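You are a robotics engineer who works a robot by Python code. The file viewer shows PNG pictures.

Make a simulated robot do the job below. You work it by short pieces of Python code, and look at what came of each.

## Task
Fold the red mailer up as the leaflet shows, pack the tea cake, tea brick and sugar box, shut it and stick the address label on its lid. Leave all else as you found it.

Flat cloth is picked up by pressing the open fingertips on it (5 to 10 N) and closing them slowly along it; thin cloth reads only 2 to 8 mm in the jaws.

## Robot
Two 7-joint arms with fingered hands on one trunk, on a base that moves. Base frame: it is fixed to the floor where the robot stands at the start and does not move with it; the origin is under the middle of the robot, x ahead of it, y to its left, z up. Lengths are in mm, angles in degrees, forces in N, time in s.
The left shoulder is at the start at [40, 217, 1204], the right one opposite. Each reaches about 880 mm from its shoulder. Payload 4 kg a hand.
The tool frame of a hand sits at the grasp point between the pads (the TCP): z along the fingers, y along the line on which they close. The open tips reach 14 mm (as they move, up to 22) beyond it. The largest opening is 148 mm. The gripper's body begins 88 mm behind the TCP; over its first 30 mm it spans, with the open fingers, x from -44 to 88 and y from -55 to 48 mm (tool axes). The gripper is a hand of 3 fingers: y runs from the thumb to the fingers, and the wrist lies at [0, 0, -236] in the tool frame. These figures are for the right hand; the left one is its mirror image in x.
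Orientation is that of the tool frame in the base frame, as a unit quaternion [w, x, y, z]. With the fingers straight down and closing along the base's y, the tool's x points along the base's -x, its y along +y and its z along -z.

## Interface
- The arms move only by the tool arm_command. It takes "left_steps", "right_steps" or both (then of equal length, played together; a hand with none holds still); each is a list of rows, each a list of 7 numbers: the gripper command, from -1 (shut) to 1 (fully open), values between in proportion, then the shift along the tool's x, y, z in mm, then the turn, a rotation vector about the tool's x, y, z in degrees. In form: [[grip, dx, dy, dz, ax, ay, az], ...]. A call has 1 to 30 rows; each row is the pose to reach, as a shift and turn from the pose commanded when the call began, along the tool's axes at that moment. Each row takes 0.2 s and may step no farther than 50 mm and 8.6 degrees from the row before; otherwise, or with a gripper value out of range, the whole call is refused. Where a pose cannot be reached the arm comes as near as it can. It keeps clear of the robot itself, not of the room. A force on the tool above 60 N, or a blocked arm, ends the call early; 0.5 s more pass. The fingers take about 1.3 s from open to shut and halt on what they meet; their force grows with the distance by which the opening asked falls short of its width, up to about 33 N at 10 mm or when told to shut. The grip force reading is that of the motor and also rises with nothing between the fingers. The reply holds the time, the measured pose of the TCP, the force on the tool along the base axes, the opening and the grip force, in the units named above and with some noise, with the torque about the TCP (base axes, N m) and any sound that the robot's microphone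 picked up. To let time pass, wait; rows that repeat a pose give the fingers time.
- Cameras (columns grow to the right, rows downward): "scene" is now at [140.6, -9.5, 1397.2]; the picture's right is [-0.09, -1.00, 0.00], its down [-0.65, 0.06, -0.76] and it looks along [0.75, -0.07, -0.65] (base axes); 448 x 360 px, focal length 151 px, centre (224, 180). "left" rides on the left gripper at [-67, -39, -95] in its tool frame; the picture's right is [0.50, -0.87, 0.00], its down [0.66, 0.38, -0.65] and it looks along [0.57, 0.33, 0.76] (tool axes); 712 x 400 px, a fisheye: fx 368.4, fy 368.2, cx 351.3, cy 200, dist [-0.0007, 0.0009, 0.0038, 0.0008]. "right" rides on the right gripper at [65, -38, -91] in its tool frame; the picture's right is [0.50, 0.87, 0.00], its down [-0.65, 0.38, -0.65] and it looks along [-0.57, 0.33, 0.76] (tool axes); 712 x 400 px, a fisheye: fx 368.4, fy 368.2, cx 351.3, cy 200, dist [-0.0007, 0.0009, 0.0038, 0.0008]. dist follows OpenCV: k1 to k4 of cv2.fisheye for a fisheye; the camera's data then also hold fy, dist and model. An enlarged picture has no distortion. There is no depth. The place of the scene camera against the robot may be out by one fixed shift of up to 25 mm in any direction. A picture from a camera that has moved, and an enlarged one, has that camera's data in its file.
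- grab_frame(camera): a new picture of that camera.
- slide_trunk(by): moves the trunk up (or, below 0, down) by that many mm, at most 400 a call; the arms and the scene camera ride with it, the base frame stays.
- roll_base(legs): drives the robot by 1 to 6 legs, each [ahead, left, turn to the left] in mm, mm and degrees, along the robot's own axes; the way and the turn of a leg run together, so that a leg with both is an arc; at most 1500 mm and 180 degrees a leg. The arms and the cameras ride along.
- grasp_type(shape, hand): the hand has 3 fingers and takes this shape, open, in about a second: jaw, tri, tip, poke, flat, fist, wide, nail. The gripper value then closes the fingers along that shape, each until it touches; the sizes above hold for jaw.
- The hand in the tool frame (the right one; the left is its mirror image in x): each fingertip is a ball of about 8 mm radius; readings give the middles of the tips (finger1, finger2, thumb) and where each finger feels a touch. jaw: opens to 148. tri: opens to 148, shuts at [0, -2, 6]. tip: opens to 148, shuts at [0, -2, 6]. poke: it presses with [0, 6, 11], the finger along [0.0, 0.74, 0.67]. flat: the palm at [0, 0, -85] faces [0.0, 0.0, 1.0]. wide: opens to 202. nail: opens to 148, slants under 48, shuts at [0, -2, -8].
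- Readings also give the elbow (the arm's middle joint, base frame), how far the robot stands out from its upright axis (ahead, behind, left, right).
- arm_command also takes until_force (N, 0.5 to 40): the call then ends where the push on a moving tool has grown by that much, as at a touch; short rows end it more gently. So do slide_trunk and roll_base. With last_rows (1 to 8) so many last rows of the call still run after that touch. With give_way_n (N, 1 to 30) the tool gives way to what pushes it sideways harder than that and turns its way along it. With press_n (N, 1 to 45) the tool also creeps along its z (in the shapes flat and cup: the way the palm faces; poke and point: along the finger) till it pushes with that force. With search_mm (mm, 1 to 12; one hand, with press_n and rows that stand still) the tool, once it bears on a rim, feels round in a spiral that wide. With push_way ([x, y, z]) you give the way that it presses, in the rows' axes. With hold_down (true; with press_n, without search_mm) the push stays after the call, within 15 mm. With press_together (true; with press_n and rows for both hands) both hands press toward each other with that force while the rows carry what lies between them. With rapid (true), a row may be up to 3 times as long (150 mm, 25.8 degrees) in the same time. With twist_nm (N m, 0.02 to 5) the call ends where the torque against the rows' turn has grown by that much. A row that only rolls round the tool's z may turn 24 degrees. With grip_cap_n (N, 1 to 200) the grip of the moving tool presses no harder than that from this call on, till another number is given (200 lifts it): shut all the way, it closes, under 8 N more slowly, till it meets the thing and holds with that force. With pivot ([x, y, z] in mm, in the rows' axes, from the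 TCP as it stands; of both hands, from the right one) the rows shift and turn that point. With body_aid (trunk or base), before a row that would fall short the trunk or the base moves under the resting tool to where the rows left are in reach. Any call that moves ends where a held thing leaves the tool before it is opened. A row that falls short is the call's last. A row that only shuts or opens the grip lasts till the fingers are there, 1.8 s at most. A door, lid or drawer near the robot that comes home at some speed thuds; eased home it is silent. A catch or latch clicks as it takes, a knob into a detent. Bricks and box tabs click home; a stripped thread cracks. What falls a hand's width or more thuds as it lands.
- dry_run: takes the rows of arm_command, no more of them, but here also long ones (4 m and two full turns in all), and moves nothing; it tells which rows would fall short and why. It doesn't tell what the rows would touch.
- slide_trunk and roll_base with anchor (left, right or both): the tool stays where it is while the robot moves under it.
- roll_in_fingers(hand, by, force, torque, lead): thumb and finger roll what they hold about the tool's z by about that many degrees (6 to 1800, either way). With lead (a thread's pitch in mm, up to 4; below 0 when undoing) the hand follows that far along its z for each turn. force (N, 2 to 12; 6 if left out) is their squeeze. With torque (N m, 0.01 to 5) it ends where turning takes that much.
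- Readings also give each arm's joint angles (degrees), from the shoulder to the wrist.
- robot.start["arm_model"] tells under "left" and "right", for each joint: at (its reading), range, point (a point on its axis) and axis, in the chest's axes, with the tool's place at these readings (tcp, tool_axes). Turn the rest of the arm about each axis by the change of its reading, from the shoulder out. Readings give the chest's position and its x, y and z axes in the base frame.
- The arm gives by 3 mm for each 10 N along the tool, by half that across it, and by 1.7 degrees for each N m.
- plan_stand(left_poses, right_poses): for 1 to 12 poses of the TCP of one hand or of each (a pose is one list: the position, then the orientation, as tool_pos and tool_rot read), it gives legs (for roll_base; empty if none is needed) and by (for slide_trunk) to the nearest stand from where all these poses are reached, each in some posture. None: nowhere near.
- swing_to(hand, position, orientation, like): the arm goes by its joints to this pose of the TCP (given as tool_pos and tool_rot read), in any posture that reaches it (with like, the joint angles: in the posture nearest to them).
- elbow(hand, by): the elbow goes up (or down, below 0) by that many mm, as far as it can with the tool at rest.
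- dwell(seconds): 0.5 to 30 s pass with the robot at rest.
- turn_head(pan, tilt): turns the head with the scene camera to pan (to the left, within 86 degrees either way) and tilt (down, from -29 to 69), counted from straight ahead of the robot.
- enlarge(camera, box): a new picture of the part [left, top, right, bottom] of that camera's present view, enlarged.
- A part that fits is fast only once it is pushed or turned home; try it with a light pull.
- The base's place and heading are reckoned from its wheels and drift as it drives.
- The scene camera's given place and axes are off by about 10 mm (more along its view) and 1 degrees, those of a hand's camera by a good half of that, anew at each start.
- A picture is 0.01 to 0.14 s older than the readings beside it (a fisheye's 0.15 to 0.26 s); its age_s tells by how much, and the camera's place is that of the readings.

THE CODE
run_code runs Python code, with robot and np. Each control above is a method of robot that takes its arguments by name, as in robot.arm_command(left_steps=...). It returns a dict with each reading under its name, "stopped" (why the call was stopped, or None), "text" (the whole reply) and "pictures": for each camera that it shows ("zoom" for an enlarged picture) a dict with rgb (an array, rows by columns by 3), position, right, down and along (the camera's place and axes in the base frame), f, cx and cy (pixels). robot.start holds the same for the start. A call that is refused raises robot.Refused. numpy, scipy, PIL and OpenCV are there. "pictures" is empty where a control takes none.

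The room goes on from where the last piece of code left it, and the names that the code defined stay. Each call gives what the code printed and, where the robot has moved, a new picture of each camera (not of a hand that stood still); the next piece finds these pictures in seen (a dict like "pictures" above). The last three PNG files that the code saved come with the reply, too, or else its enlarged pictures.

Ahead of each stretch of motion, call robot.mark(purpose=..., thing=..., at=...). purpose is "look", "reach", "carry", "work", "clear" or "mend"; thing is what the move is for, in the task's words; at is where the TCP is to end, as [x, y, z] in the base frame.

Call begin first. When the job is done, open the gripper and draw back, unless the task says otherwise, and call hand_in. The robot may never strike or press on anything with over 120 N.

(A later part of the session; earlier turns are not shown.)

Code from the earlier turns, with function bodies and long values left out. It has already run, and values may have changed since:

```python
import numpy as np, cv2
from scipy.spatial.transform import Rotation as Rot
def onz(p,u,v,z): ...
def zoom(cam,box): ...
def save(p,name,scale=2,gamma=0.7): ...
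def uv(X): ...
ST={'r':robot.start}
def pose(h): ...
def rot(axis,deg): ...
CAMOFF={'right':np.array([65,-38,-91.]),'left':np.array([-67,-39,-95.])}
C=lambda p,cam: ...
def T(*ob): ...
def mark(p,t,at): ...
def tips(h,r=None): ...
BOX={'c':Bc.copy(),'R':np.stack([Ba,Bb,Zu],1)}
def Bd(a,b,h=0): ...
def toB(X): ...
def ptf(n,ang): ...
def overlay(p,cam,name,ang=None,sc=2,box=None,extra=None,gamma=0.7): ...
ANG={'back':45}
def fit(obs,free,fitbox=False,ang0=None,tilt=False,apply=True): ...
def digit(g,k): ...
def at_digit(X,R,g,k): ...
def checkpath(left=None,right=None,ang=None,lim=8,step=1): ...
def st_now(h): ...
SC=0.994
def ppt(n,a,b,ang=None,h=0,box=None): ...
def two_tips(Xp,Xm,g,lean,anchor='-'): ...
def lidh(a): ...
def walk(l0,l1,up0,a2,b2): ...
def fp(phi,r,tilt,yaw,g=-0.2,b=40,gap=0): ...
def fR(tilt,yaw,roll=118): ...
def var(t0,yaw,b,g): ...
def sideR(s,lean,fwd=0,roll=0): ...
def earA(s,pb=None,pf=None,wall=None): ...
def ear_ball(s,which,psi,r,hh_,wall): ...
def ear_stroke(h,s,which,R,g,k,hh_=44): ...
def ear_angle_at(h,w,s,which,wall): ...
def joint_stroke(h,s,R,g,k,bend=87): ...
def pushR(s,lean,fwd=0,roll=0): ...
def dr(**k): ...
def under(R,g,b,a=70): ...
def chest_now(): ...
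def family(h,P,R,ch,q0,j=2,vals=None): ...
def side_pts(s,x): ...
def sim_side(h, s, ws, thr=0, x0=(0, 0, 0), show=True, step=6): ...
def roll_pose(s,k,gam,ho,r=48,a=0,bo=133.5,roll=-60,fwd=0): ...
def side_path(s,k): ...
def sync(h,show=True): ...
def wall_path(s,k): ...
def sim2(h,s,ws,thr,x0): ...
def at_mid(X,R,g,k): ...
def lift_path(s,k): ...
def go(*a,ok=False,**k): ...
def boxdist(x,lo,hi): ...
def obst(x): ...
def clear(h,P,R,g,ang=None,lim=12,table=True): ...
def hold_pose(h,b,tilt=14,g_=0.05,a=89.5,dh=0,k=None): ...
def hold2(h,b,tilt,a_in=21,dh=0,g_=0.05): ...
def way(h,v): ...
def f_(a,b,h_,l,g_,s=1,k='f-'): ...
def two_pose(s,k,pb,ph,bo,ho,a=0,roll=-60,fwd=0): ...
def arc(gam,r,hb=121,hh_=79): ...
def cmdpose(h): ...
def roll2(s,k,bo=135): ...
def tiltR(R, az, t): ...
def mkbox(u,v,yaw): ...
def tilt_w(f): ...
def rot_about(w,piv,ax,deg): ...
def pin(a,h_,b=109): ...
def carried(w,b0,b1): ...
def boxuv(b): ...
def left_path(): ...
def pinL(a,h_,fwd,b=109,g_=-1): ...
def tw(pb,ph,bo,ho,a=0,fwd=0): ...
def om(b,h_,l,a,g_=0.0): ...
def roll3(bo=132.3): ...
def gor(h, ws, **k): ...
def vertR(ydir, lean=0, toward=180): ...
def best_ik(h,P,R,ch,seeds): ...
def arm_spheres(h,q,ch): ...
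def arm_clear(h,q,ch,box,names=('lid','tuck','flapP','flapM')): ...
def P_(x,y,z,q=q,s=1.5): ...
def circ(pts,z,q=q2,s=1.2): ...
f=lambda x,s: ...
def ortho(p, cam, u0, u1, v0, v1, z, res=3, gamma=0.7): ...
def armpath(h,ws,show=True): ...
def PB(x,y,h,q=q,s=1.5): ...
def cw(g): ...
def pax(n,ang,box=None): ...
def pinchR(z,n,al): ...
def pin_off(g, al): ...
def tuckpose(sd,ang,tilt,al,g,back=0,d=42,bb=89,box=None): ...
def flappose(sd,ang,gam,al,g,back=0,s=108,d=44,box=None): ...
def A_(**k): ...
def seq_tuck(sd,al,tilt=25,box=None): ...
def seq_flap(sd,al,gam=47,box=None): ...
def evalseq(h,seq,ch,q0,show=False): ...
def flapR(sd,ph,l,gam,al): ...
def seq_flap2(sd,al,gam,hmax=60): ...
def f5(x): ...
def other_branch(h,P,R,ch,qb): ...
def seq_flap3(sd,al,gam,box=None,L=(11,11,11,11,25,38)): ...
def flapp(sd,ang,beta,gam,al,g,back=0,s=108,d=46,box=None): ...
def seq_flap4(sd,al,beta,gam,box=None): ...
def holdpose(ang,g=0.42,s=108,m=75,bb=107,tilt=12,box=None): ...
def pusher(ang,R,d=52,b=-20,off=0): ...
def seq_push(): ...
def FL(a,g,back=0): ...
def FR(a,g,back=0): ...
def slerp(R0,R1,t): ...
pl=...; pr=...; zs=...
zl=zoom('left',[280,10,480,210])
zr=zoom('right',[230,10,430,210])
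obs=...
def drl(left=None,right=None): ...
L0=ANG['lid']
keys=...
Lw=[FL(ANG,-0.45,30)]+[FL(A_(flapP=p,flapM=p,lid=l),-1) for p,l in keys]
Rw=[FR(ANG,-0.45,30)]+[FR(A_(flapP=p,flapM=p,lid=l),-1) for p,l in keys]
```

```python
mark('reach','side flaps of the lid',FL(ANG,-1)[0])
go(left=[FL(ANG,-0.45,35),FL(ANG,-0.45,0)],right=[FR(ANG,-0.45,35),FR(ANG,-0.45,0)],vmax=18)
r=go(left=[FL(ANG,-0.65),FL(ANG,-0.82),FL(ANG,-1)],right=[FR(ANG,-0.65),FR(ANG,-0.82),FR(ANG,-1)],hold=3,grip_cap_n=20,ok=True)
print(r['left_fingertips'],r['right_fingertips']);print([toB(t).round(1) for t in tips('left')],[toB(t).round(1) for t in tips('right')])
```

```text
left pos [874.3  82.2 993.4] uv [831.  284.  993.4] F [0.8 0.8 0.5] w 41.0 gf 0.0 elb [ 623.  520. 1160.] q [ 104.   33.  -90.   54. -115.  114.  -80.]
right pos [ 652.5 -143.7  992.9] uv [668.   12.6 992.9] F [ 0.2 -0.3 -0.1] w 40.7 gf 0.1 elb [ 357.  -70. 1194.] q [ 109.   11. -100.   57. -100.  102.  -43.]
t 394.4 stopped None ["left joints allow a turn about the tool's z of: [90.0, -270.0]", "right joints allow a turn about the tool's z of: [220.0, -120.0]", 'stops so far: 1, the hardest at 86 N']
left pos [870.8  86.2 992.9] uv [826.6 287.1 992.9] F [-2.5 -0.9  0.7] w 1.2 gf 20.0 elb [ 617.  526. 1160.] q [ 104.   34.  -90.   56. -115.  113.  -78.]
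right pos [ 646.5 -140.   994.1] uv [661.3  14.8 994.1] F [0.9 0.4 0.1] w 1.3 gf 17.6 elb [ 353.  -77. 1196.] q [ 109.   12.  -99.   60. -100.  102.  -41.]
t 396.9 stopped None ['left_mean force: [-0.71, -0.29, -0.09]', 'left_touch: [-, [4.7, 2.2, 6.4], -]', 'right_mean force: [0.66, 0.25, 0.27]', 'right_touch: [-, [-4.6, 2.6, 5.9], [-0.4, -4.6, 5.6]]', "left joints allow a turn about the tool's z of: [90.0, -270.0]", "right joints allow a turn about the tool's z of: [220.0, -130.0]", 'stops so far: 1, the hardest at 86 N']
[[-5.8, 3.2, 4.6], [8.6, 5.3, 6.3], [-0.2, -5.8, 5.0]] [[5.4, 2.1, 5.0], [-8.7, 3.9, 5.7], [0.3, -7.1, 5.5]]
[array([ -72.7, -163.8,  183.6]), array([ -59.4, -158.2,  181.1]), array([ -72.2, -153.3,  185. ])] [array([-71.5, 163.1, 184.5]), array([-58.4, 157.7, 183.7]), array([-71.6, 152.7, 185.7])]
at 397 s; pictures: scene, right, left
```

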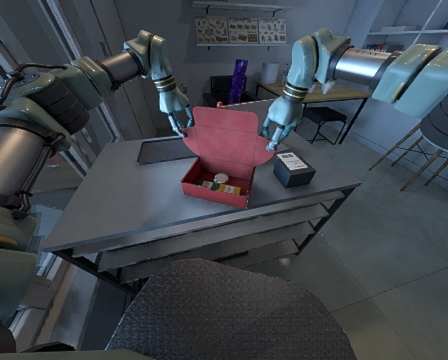

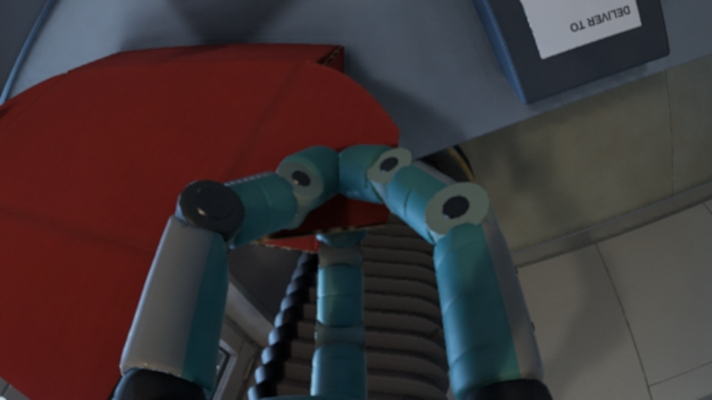

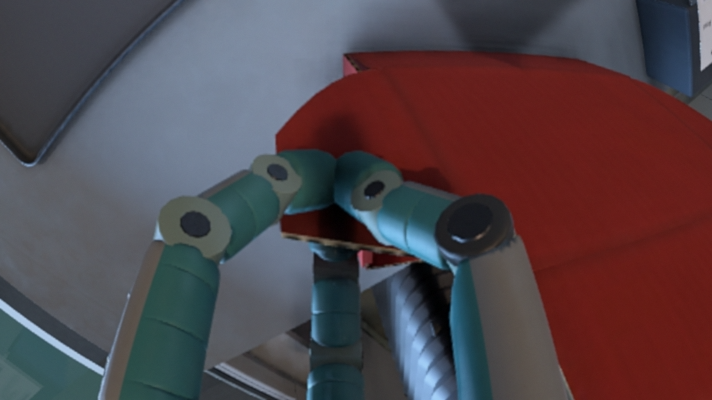

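```python
def both(keys,**kw):
    Lw=[FL(A_(flapP=p,flapM=p,lid=l),-1) for p,l in keys];Rw=[FR(A_(flapP=p,flapM=p,lid=l),-1) for p,l in keys]
    return go(left=Lw,right=Rw,ok=True,**kw)
mark('work','side flaps of the lid',FL(A_(flapP=103,flapM=103),-1)[0])
r=both([(p,L0) for p in np.linspace(6.5,103,16)],hold=2)
print(r['left_fingertips'],r['right_fingertips'])
a=A_(flapP=103,flapM=103)
zs=zoom('scene',[160,105,300,225]);overlay(zs,'scene','c.png',a,sc=2)
```

```text
left pos [800.6  82.5 987.9] uv [759.2 267.1 987.9] F [1.  3.8 1. ] w 0.6 gf 19.9 elb [ 621.  549. 1124.] q [  96.   38.  -74.   78. -128.  122.   39.]
right pos [649.7 -69.9 988.8] uv [648.1  83.7 988.8] F [-3.1 -2.1  4.9] w 1.3 gf 19.9 elb [ 361.  -68. 1182.] q [ 106.   10.  -91.   70. -109.  104.   76.]
t 400.7 stopped None ['left_mean force: [2.09, 3.0, 2.02]', 'left_touch: [-, [3.5, 4.1, 5.2], -]', 'right_mean force: [-3.01, -2.43, 4.13]', 'right_touch: [-, [-4.0, 2.9, 4.7], -]', "left joints allow a turn about the tool's z of: [210.0, -150.0]", "right joints allow a turn about the tool's z of: [100.0, -240.0]", 'stops so far: 1, the hardest at 86 N']
[[-5.3, 2.6, 4.7], [8.0, 6.1, 6.1], [-0.2, -5.8, 5.0]] [[5.9, 0.6, 5.4], [-7.1, 4.7, 6.4], [0.3, -7.1, 5.5]]
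at 401 s; pictures: scene, right, left, c.png
```

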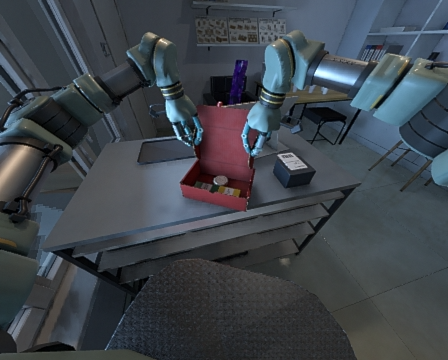

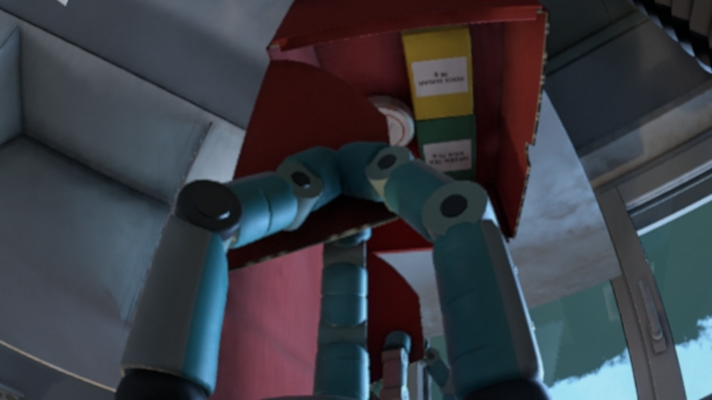

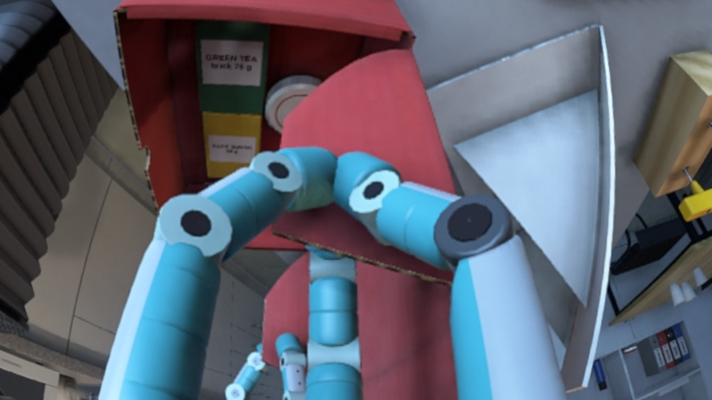

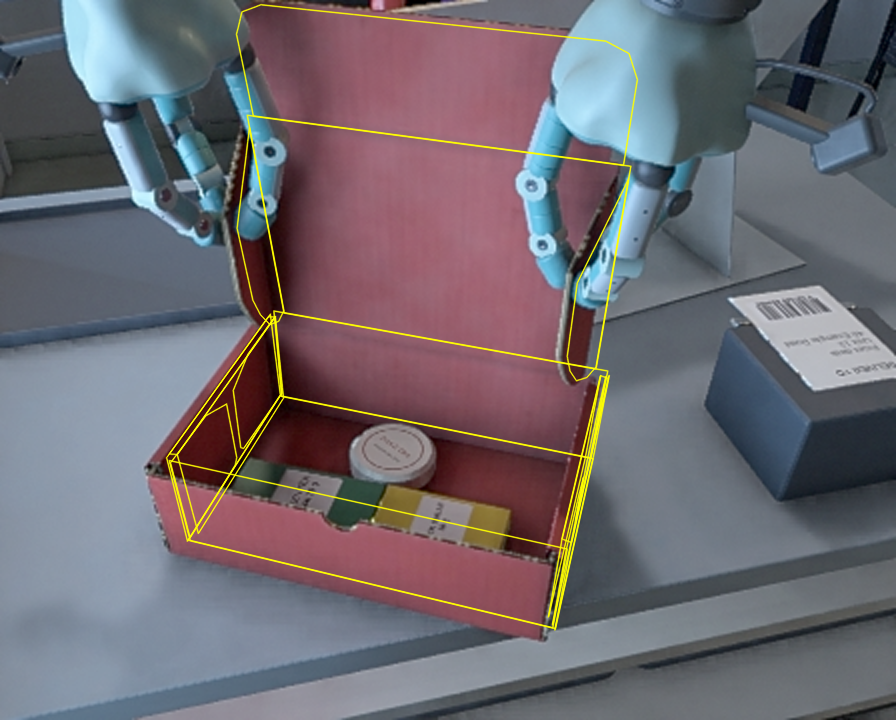

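```python
pl=robot.grab_frame(camera='left')['pictures']['left'];pr=robot.grab_frame(camera='right')['pictures']['right']
overlay(pl,'left','a.png',a,sc=1.8);overlay(pr,'right','b.png',a,sc=1.8)
```

```text
at 401 s; pictures: a.png, b.png
```

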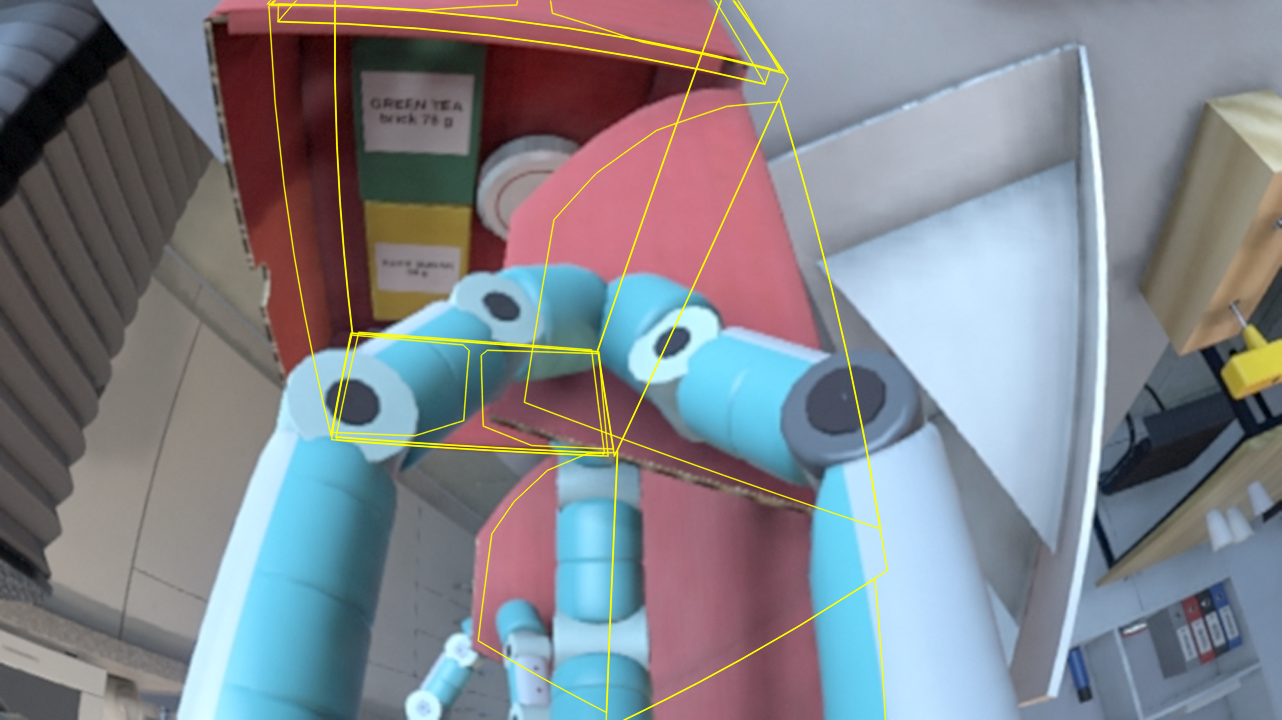

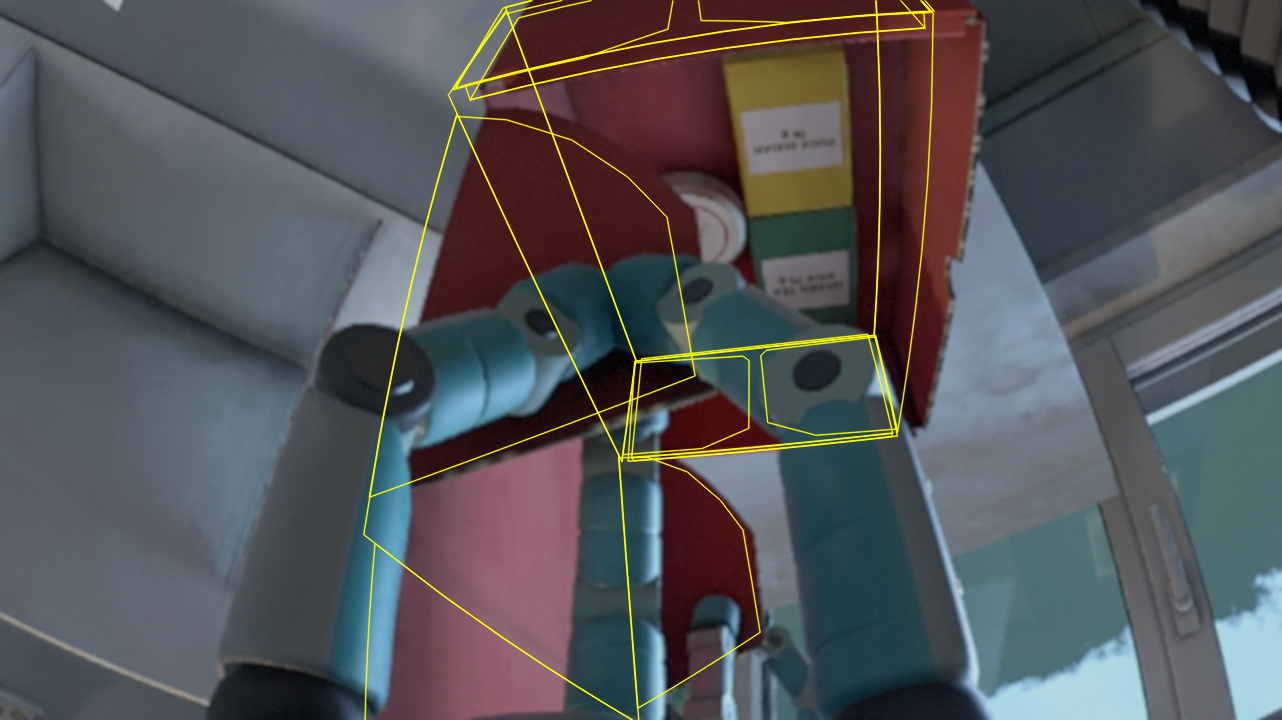

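```python
obs=[(pl,'left',1.8,[('spineM',75.5,-204,226,30),('spineM',-75.5,-204,743,79),('front',152.3,-121,208,19),('flapM',-223,-178,511,215),('flapM',-277,-178,490,417),('flapM',-157,-113,745,92),('flapP',-223,178,477,535),('flapP',-277,178,474,651)]),
(pr,'right',1.8,[('front',152.3,121,987,20),('front',152.3,-121,921,428),('spineP',-75.5,204,482,98),('spineP',75.5,204,965,36),('flapP',-157,113,484,110),('flapP',-277,178,718,390),('flapM',-223,-178,753,528),('flapM',-277,-178,764,640)])]
Bold=dict(BOX)
fit(obs,['lid','flapP','flapM','back','front'],True,ang0=a);print(boxuv(BOX),Bold['R'].T@(BOX['c']-Bold['c']))
def inflap(h):
    nm='flapP' if h=='right' else 'flapM';Rn,t=ptf(nm,ANG);P,R=pose(h);T=np.array(tips(h));X=(toB(T.mean(0))/SC-t)@Rn
    return X,(BOX['R']@Rn).T@R
for h in ('left','right'):X,Rr=inflap(h);print(h,'s',-X[0]-155,'d',abs(X[1])-113,'n',X[2],'z in flap',Rr[:,2].round(2))
overlay(pl,'left','a.png',sc=1.5);overlay(pr,'right','b.png',sc=1.5)
```

```text
{'lid': 7.9, 'flapP': 104.6, 'flapM': 103.2, 'back': 86.6, 'front': 83.2} box [-7.5  7.9  0.1] res [ 5.6 -3.1 -3.2 -1.3  1.7 -4.7  2.6  2.4  1.4 -0.   1.6  0.3  0.2  1.4 -2.4 -1.7 -1.  -3.2  4.1 -0.4  5.7 -1.6 -3.3 -3.2 -0.2  0.2 -0.3  0.9  2.6
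  3.5  3.1 -0.4]
[676.7 192.2 -30.9] [10.8 -0.4  0. ]
left s 106.4977780332112 d 42.06062834098287 n -1.7649530073348854 z in flap [1.  0.  0.2]
right s 106.72372001145027 d 41.82467088189705 n -5.33526187499407 z in flap [1.  0.  0.2]
at 401 s; pictures: a.png, b.png
```

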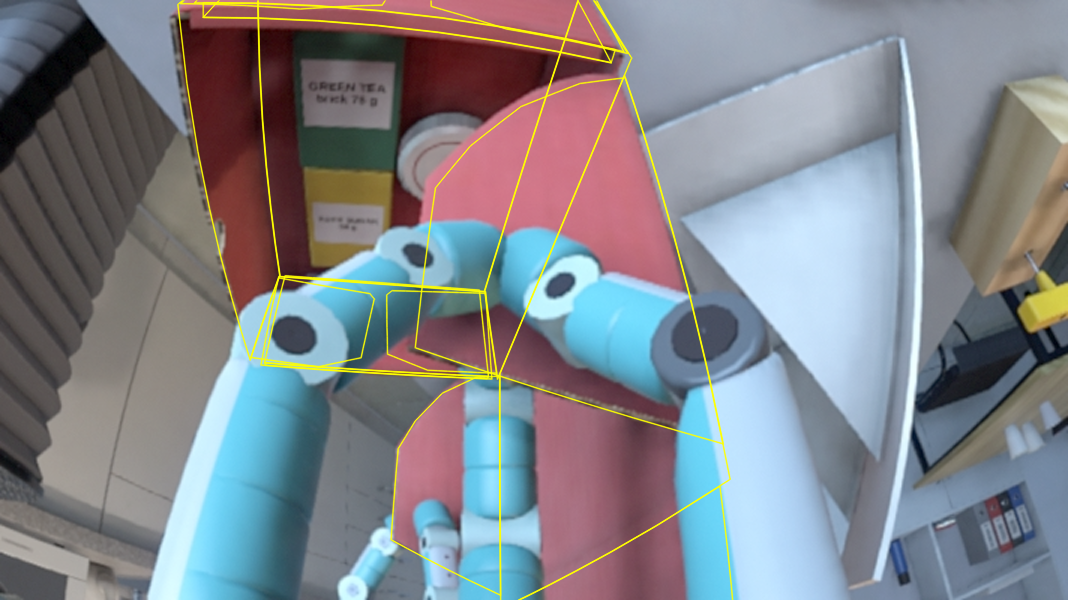

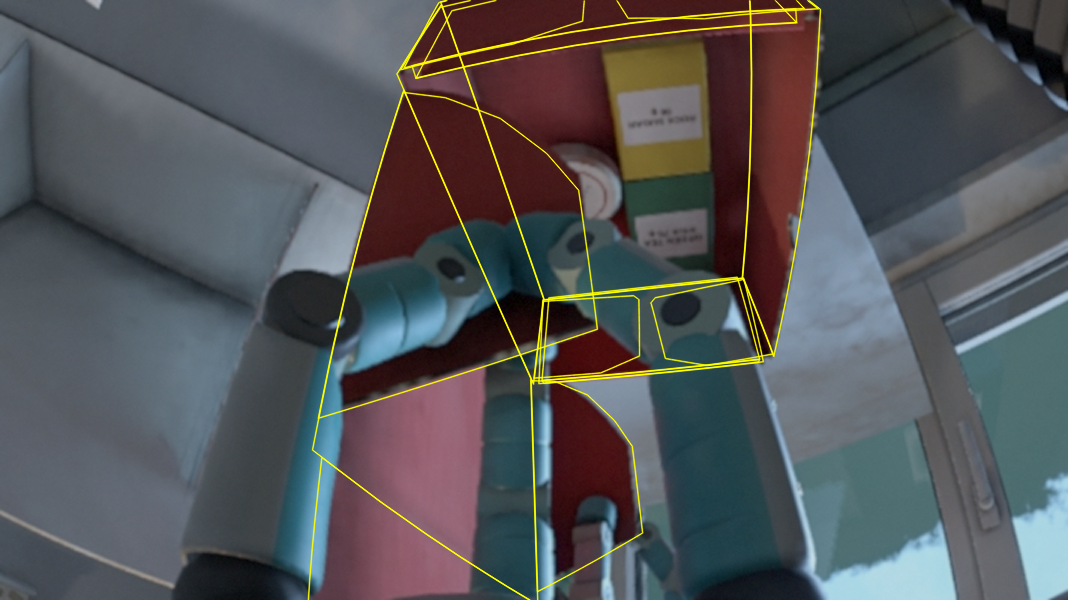

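```python
def hinge():return ppt('back',-155,0),Bd(0,1,0)
WL0,WR0=st_now('left'),st_now('right');LID0=ANG['lid']
WL0=(*cmdpose('left'),-1);WR0=(*cmdpose('right'),-1)
Hp,Hx=hinge();print(toB(Hp))
def tl(w,d):return rot_about(w,Hp,Hx,d)
print(toB(tl(WL0,40)[0]),drl([tl(WL0,d) for d in range(5,46,5)],[tl(WR0,d) for d in range(5,46,5)]))
mark('work','lid of the mailer',tl(WL0,40)[0])
r=go(left=[tl(WL0,d) for d in np.linspace(4.5,27,6)],right=[tl(WR0,d) for d in np.linspace(4.5,27,6)],ok=True,hold=2)
a=A_(lid=LID0+27)
pl=robot.grab_frame(camera='left')['pictures']['left'];pr=robot.grab_frame(camera='right')['pictures']['right']
overlay(pl,'left','a.png',a,sc=1.5);overlay(pr,'right','b.png',a,sc=1.5);zs=zoom('scene',[160,105,300,225]);save(zs,'c.png',2)
```

```text
[-82.    0.   76.4]
[  23.4 -105.3  126.5] every row is in reach
left pos [768.8 113.5 953.7] uv [721.1 289.8 953.7] F [0.6 2.4 0.4] w 0.6 gf 20.3 elb [ 595.  654. 1047.] q [  78.   54.  -61.  119. -141.  100.   66.]
right pos [618.7 -38.8 954.3] uv [610.7 106.7 954.3] F [-3.3 -0.5  5.4] w 1.3 gf 20.1 elb [ 337. -102. 1173.] q [ 105.   17.  -95.  110. -139.   95.  113.]
t 402.6 stopped None ['left_mean force: [1.19, 2.83, 1.63]', 'left_touch: [-, [3.4, 2.7, 4.6], -]', 'right_mean force: [-3.16, -1.7, 3.8]', 'right_touch: [-, [-3.8, 3.1, 4.6], -]', "left joints allow a turn about the tool's z of: [260.0, -130.0]", "right joints allow a turn about the tool's z of: [80.0, -310.0]", 'stops so far: 1, the hardest at 86 N']
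at 403 s; pictures: scene, right, left, a.png, b.png, c.png
```

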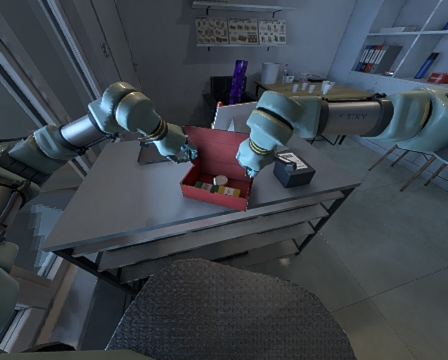

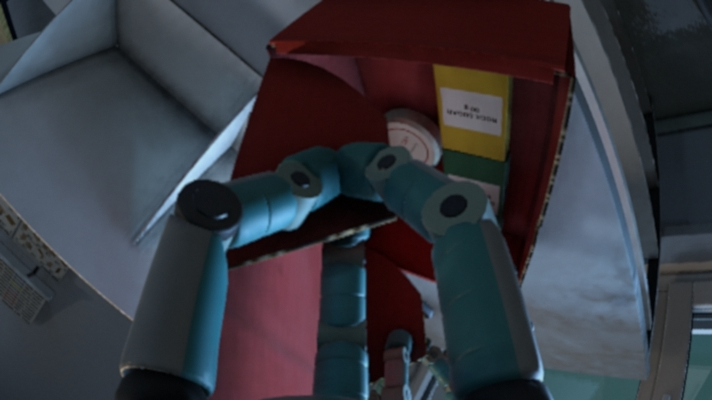

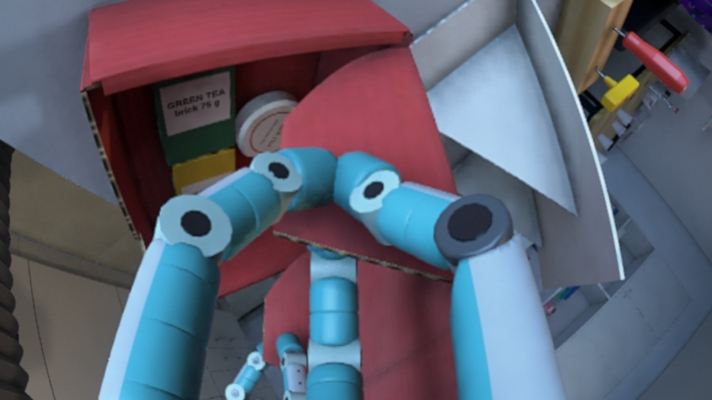

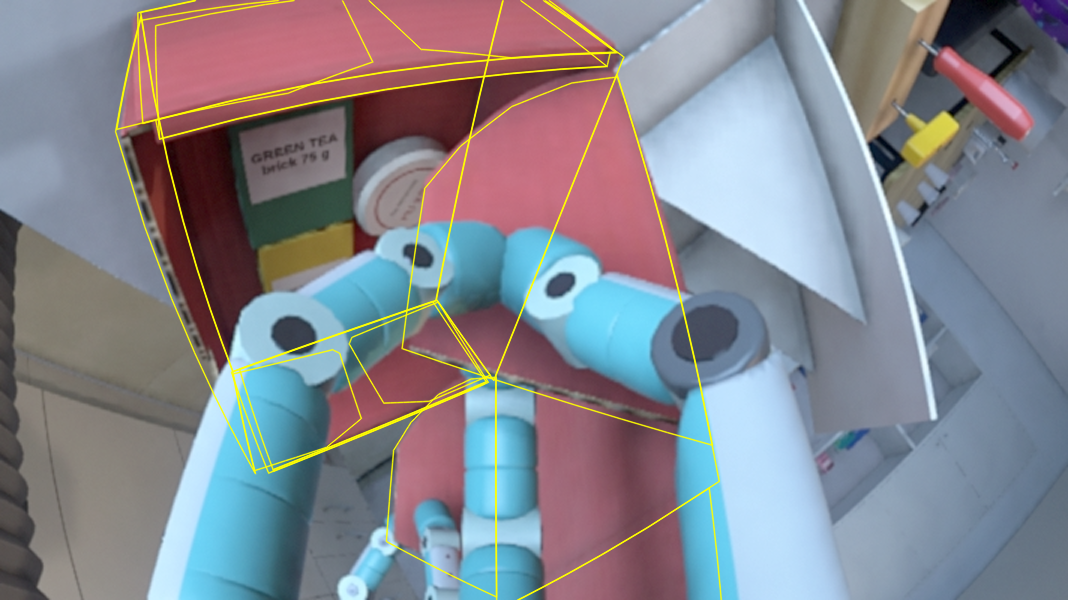

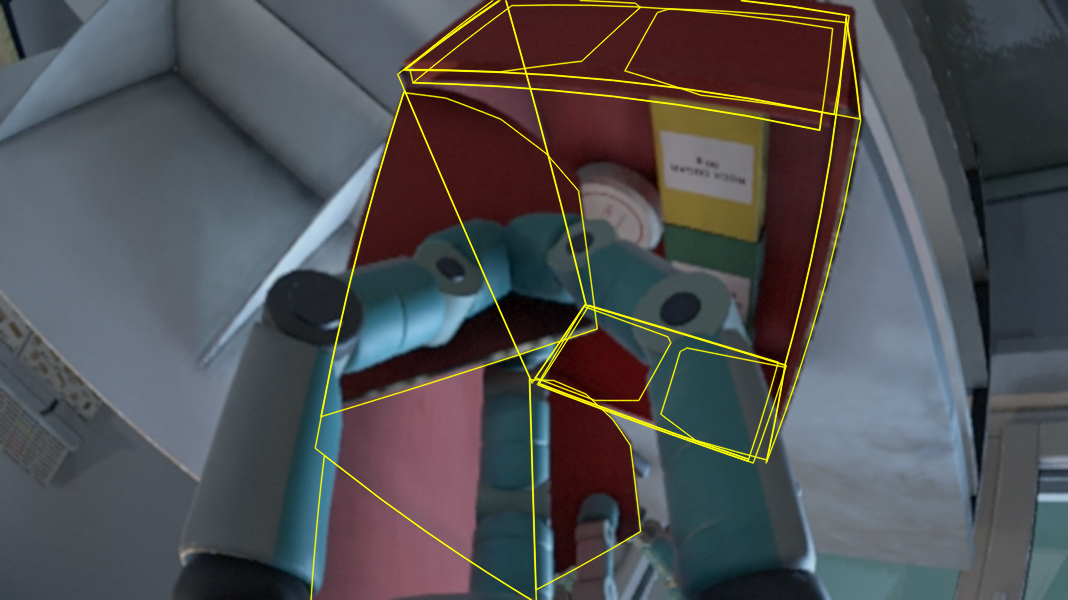

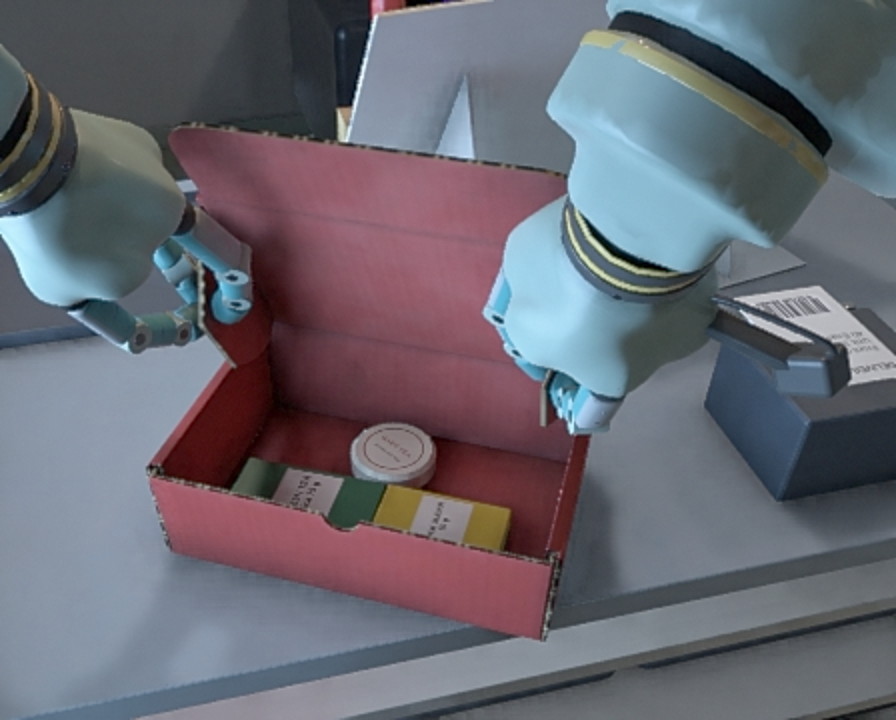

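```python
print([toB(t).round(1) for t in tips('left')],[toB(t).round(1) for t in tips('right')])
for D in (40,43,46):
    a=A_(lid=LID0+D,flapP=91,flapM=91)
    wl=tl(WL0,D);wl=(wl[0]+Bd(0,-8,0),wl[1],-1);wr=tl(WR0,D);wr=(wr[0]+Bd(0,8,0),wr[1],-1)
    print(D,'theta',180-ANG['back']-LID0-D,[c for c in clear('left',wl[0],wl[1],-0.55,a,12) if 'flap' not in c],[c for c in clear('right',wr[0],wr[1],-0.55,a,12) if 'flap' not in c],drl([tl(WL0,33),wl],[tl(WR0,33),wr]))
    print('   hold',clear('right',*holdpose(a,0.45,s=110),a,12))
```

```text
[array([  13.9, -107.8,  142.2]), array([  8.9, -95.6, 146.6]), array([   5.6, -109.8,  147.1])] [array([ 13.4, 110.2, 142.6]), array([  8.9,  97.9, 146.7]), array([  5.2, 111.4, 147.3])]
40 theta 45.50837745904248 [] ['tuck+:palm=10'] every row is in reach
   hold ['lid-:f1tip=4', 'lid-:thtip=6', 'tuck-:thtip=5', 'flapP+:f12=11', 'flapP-:f22=1']
43 theta 42.50837745904248 ['spineM-:f2tip=11'] ['tuck+:palm=10', 'spineP-:f1tip=11'] every row is in reach
   hold ['lid-:f1tip=4', 'lid-:thtip=6', 'tuck-:thtip=5', 'fearP-:f22=11', 'sideP-:f22=9', 'spineP-:f22=7', 'innerP-:f22=8', 'flapP+:f12=11', 'flapP-:f22=1']
46 theta 39.50837745904248 ['fearM+:f22=7', 'sideM+:f22=7', 'spineM-:f22=5', 'innerM+:f2tip=6'] ['tuck+:palm=10', 'fearP+:f12=8', 'sideP+:f12=7', 'spineP-:f1tip=5', 'innerP+:f1tip=7'] every row is in reach
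   hold ['lid-:f1tip=4', 'lid-:thtip=6', 'tuck-:thtip=5', 'fearP-:f22=4', 'sideP-:f22=2', 'spineP-:f22=0', 'innerP-:f22=1', 'flapP+:f12=11', 'flapP-:f22=1']
at 403 s; pictures: scene
```

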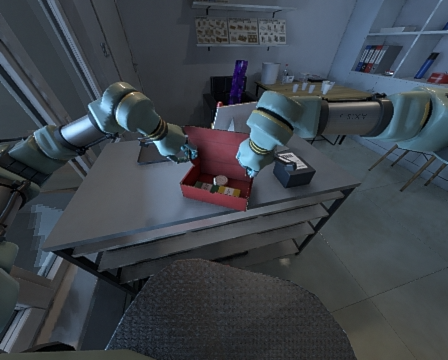

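```python
def sh(w,b):return (w[0]+Bd(0,b,0),w[1],w[2])
Ds=[31,35,39,42,43,43];o=[0,0,0,0.2,0.6,1]
r=go(left=[sh(tl(WL0,d),-12*k) for d,k in zip(Ds,o)],right=[sh(tl(WR0,d),10*k) for d,k in zip(Ds,o)],ok=True,hold=3)
ANG.update(lid=LID0+43,flapP=89,flapM=89)
print([toB(t).round(1) for t in tips('left')],[toB(t).round(1) for t in tips('right')],BOX['R'].T@r['left_mean force'],BOX['R'].T@r['right_mean force'])
pl=robot.grab_frame(camera='left')['pictures']['left'];pr=robot.grab_frame(camera='right')['pictures']['right']
overlay(pl,'left','a.png',sc=1.5);overlay(pr,'right','b.png',sc=1.5);zs=zoom('scene',[160,105,300,225]);save(zs,'c.png',2)
```

```text
left pos [765.5 131.6 925.5] uv [713.6 306.7 925.5] F [-0.8  0.1  1.5] w 0.6 gf 19.8 elb [ 563.  702. 1007.] q [  63.   62.  -57.  132. -156.   84.   78.]
right pos [600.4 -34.7 924.7] uv [591.9 106.4 924.7] F [0.4 0.3 1.5] w 1.3 gf 20.4 elb [ 348.  -93. 1181.] q [ 108.   14. -109.  125. -162.   98.  133.]
t 405.3 stopped None ['left_mean force: [-0.87, -0.3, 0.61]', 'left_touch: [-, [3.7, 2.9, 5.0], -]', 'right_mean force: [-0.17, 0.0, 2.04]', 'right_touch: [-, [-3.5, 1.9, 4.9], -]', "left joints allow a turn about the tool's z of: [300.0, -110.0]", "right joints allow a turn about the tool's z of: [40.0, -360.0]", 'stops so far: 1, the hardest at 86 N']
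[array([  26.6, -120.7,  113.1]), array([  24.1, -106.6,  118.7]), array([  20.3, -120.4,  120.8])] [array([ 28.2, 121.4, 113. ]), array([ 25.4, 107.1, 117.4]), array([ 20.7, 121.2, 119.9])] [0.4 0.8 0.6] [0.1 0.1 2. ]
at 405 s; pictures: scene, right, left, a.png, b.png, c.png
```

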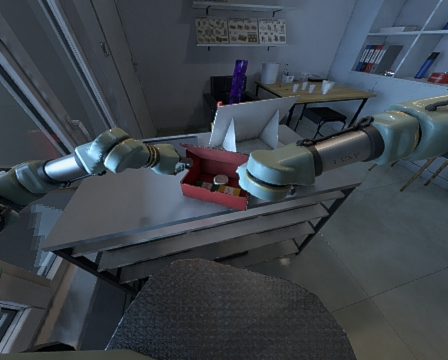

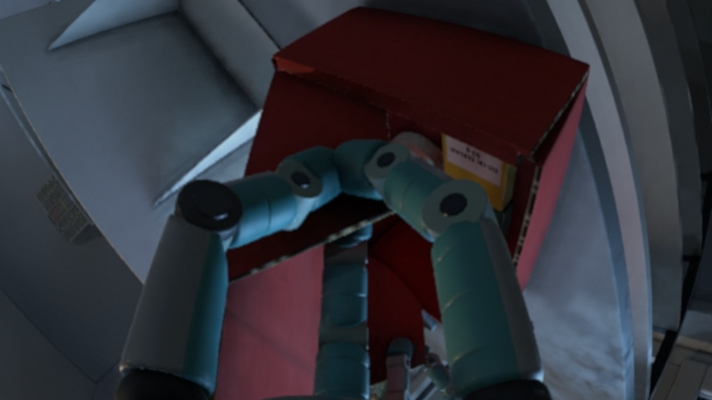

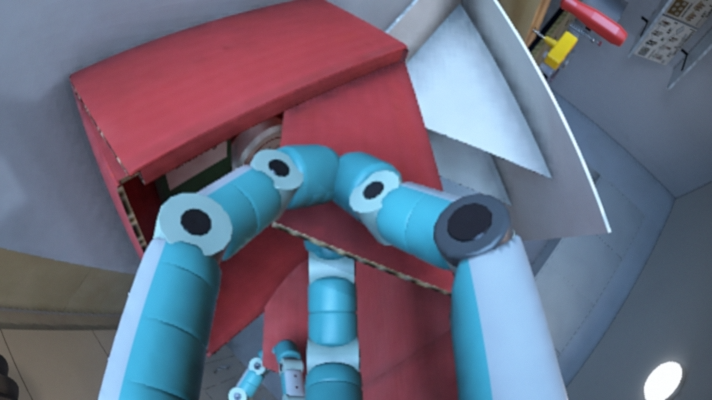

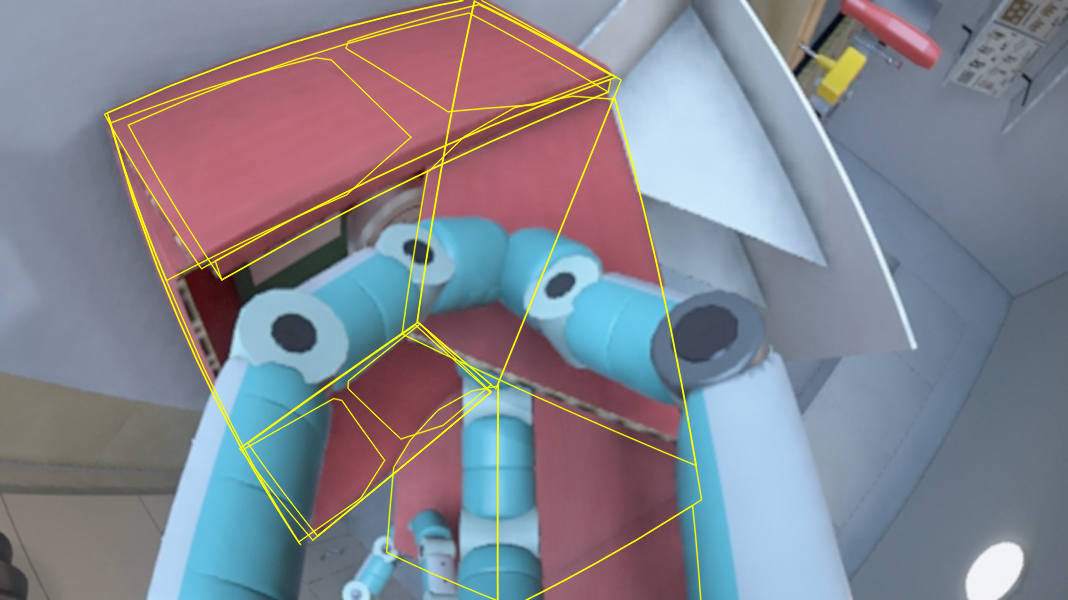

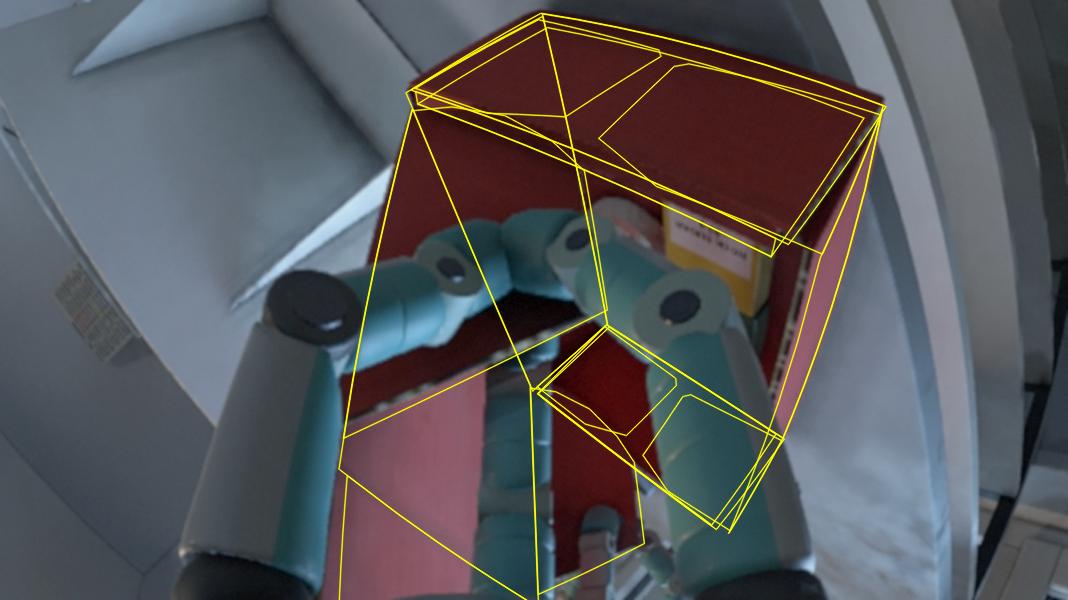

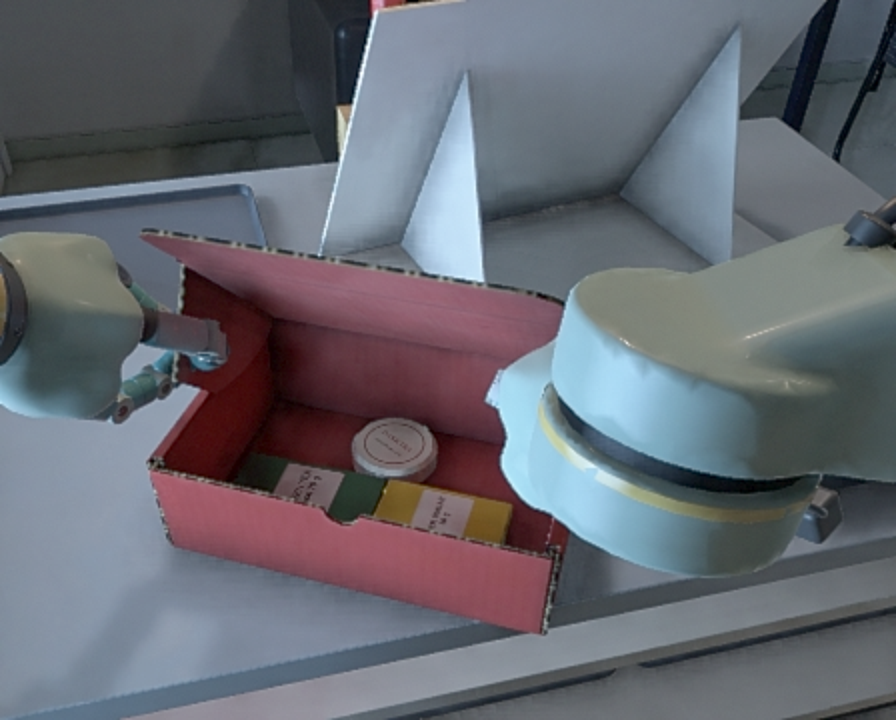

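```python
obs=[(pl,'left',1.5,[('base',78,-122.5,104,116),('sideM',79,-198.5,193,262),('spineM',75.5,-204,216,278),('sideM',-79,-198.5,612,68),('flapM',-277,-178,407,335),('flapP',-277,178,395,556),('spineP',75.5,204,313,531)]),
(pr,'right',1.5,[('base',78,122.5,884,99),('base',-78,122.5,541,10),('sideP',-79,198.5,410,85),('sideP',79,198.5,795,233),('flapP',-277,178,597,318),('flapM',-277,-178,640,552)])]
Bold=dict(BOX);ANG['front']=86
fit(obs,['lid','flapP','flapM'],True);print(boxuv(BOX),Bold['R'].T@(BOX['c']-Bold['c']),'theta',180-ANG['back']-ANG['lid'])
def holdpose(ang,g=0.45,s=110,m=75,bb=107,tilt=12,al=-60,dg='f-',yawb=0):
    L=pax('lid',ang);s_,b_,m_=-L[:,0],L[:,1],L[:,2];z=-b_+m_*np.tan(np.radians(tilt))-s_*np.tan(np.radians(yawb))
    R=pinchR(z,m_,al);X=ppt('lid',-155-s,bb,ang,m);return at_digit(X,R,g,dg)
PR,RR=cmdpose('right');qR=np.array(ST['r']['right_joint angles'])
for al,dg in ((-60,'f-'),(60,'f+'),(180,'th')):
    w=holdpose(ANG,al=al,dg=dg);print(dg,Rot.from_matrix(RR.T@w[1]).as_rotvec(degrees=True).round(),'cam',toB(w[0]+w[1]@CAMOFF['right']).round(),clear('right',*w,None,10))
```

```text
{'lid': 49.2, 'flapP': 89.8, 'flapM': 84.2} box [-0.9  0.1  0.3] res [-0.2  0.4  0.7  2.8  0.2  1.7  0.4  3.8  1.7 -0.1 -1.8 -0.2  2.4  3.1 -0.2  1.2  0.4  1.4  0.2  1.8 -1.5  2.  -0.9  0.1 -0.2 -1.3]
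[675.8 192.1 -30.6] [0.8 0.5 0. ] theta 44.179608611190346
f- [  1. -93. -90.] cam [-58. 173. 210.] ['lid-:f1tip=4', 'lid-:thtip=6', 'tuck-:thtip=5', 'flapP-:f22=0']
f+ [-70. -41.   7.] cam [-29. 196.  85.] ['lid-:f2tip=6', 'lid-:thtip=4', 'tuck-:f2tip=5', 'flapP-:f12=0']
th [-84.  48. 102.] cam [ 65. 196. 175.] ['lid-:f1tip=6', 'lid-:f2tip=4', 'tuck-:f1tip=5', 'flapP-:th2=0']
at 405 s; pictures: none, as the robot has not moved
```

```python
ANG.update(flapP=89,flapM=88)
def hp(g,out=0,s=106,m=76,tilt=4,ang=None):
    w=holdpose(ang or ANG,g=g,s=s,m=m,bb=108+out,tilt=tilt,al=60,dg='f+');return w
PR,RR=cmdpose('right');zR=RR[:,2];H0=hp(0.5,45);H1=hp(0.5,0)
Rw=[(PR+Bd(0,3,0),RR,-0.62),(PR-zR*38+Bd(0,3,0),RR,-0.62),(PR-zR*42+Bd(0,48,0),slerp(RR,H0[1],0.3),-0.3),H0,H1]
checkpath(None,Rw,lim=7);armpath('right',Rw);print(dr(right=Rw))
```

```text
17 steps
   (0, ['r:flapP-:f1tip=-1'])
   (1, ['r:flapP-:f1tip=2', 'r:flapP+:f2tip=6'])
   (3, ['r:flapP+:f2tip=6'])
   (14, ['r:DISP:cam=24'])
   (15, ['r:DISP:cam=22'])
   (16, ['r:spineP-:f12=7', 'r:flapP-:f12=2'])
err 0 margin 4 clear (42, 'tuck', 'wrist') last q [  99.   29. -131.   85. -120.  -58.  164.]
every row is in reach
at 405 s; pictures: scene
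```

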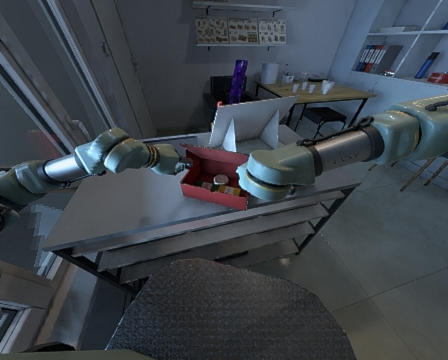

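```python
def presspose(l,tilt,s=138,bb=85,g=0.3,lead=4):
    a=A_(lid=l);L=pax('lid',a);s_,b_,m_=-L[:,0],L[:,1],L[:,2];z=-b_+m_*np.tan(np.radians(tilt));R=rot(b_,lead+1e-9)@pinchR(z,m_,60)
    X=ppt('lid',-155-s,bb,a,-9.5);k=max(('f-','th'),key=lambda k:(R@digit(g,k))@s_);return at_digit(X,R,g,k)
fut=[presspose(l,t) for l,t in ((50,20),(52,35),(62,40),(72,42),(82,45),(95,45))]
for w,l in zip(fut,(50,52,62,72,82,95)):print(l,clear('right',*w,A_(lid=l,tuck=100),12))
print(drl(right=Rw+fut))
```

```text
50 ['lid-:f2tip=-2', 'lid-:thtip=5', 'tuck+:f22=11', 'fearP-:f12=7', 'sideP+:f12=0', 'spineP-:f12=-2', 'innerP+:f12=-1', 'flapP-:f12=-7', 'flapP+:f21=10', 'DISP:cam=12']
52 ['lid-:f2tip=-2', 'lid-:thtip=5', 'tuck+:f22=11', 'sideP-:f1tip=7', 'spineP-:f1tip=7', 'innerP+:f1tip=12', 'flapP-:f1tip=8', 'DISP:cam=17']
62 ['lid-:f2tip=-2', 'lid-:thtip=5', 'tuck+:f22=12', 'fearP-:f1tip=10', 'sideP-:f1tip=6', 'spineP-:f1tip=7']
72 ['lid-:f2tip=-2', 'lid-:thtip=5', 'tuck+:f22=11', 'fearP-:f1tip=10', 'sideP-:f1tip=8']
82 ['lid-:f2tip=-1', 'lid-:thtip=5', 'tuck+:f22=12', 'sideP-:f1tip=11']
95 ['lid-:f2tip=-1', 'lid-:thtip=5', 'tuck+:f22=11', 'sideP-:f1tip=11']
every row is in reach
at 405 s; pictures: scene
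```

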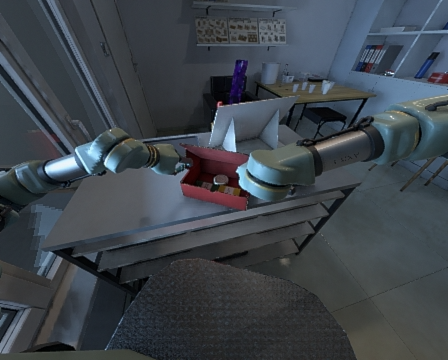

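```python
qs=C(zs,'scene')
for px,z in (((780,500),802),((706,405),802),((722,338),872),((797,424),872),((811,391),877),((730,297),877)):print(px,uv(onz(qs,f(px[0],2),f(px[1],2),z)).round())
print([uv(w[0]+w[1]@CAMOFF['right']).round() for w in [H0,H1]+fut[:3]])
```

```text
(780, 500) [619. -67. 802.]
(706, 405) [723. -66. 802.]
(722, 338) [716. -57. 872.]
(797, 424) [621. -58. 872.]
(811, 391) [643. -81. 877.]
(730, 297) [755. -84. 877.]
[array([570., -32., 878.]), array([593.,   6., 878.]), array([626.,  -8., 888.]), array([640., -21., 911.]), array([640., -20., 919.])]
at 405 s; pictures: none, as the robot has not moved
```

```python
mark('reach','lid of the mailer',H1[0])
r=go(right=Rw[:1],hold=1,ok=True,grip_cap_n=200)
r=gor('right',Rw[1:4],vmax=25,hold=1)
pr=robot.grab_frame(camera='right')['pictures']['right'];overlay(pr,'right','b.png',sc=1.6);zs=zoom('scene',[160,105,300,225]);save(zs,'c.png',2)
```

```text
right pos [599.4 -37.6 923.7] uv [591.6 103.4 923.7] F [-0.1  0.7  0.3] w 29.0 gf 0.1 elb [ 344.  -96. 1180.] q [ 108.   15. -109.  125. -162.   98.  133.]
t 406.8 stopped None ['left_touch: [-, [4.5, 2.8, 5.1], -]', "right joints allow a turn about the tool's z of: [40.0, -360.0]", 'stops so far: 1, the hardest at 86 N']
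right pos [592.2 -79.2 944.3] uv [594.3  61.2 944.3] F [0.  0.2 0. ] w 108.4 gf 0.1 elb [ 204. -190.  947.] q [ 61.  40. -64.  87. -45.  56.   8.]
t 410.3 stopped None ['left_touch: [-, [4.0, 2.9, 4.6], -]', "right joints allow a turn about the tool's z of: [230.0, -190.0]", 'stops so far: 1, the hardest at 86 N']
at 410 s; pictures: scene, right, b.png, c.png
```

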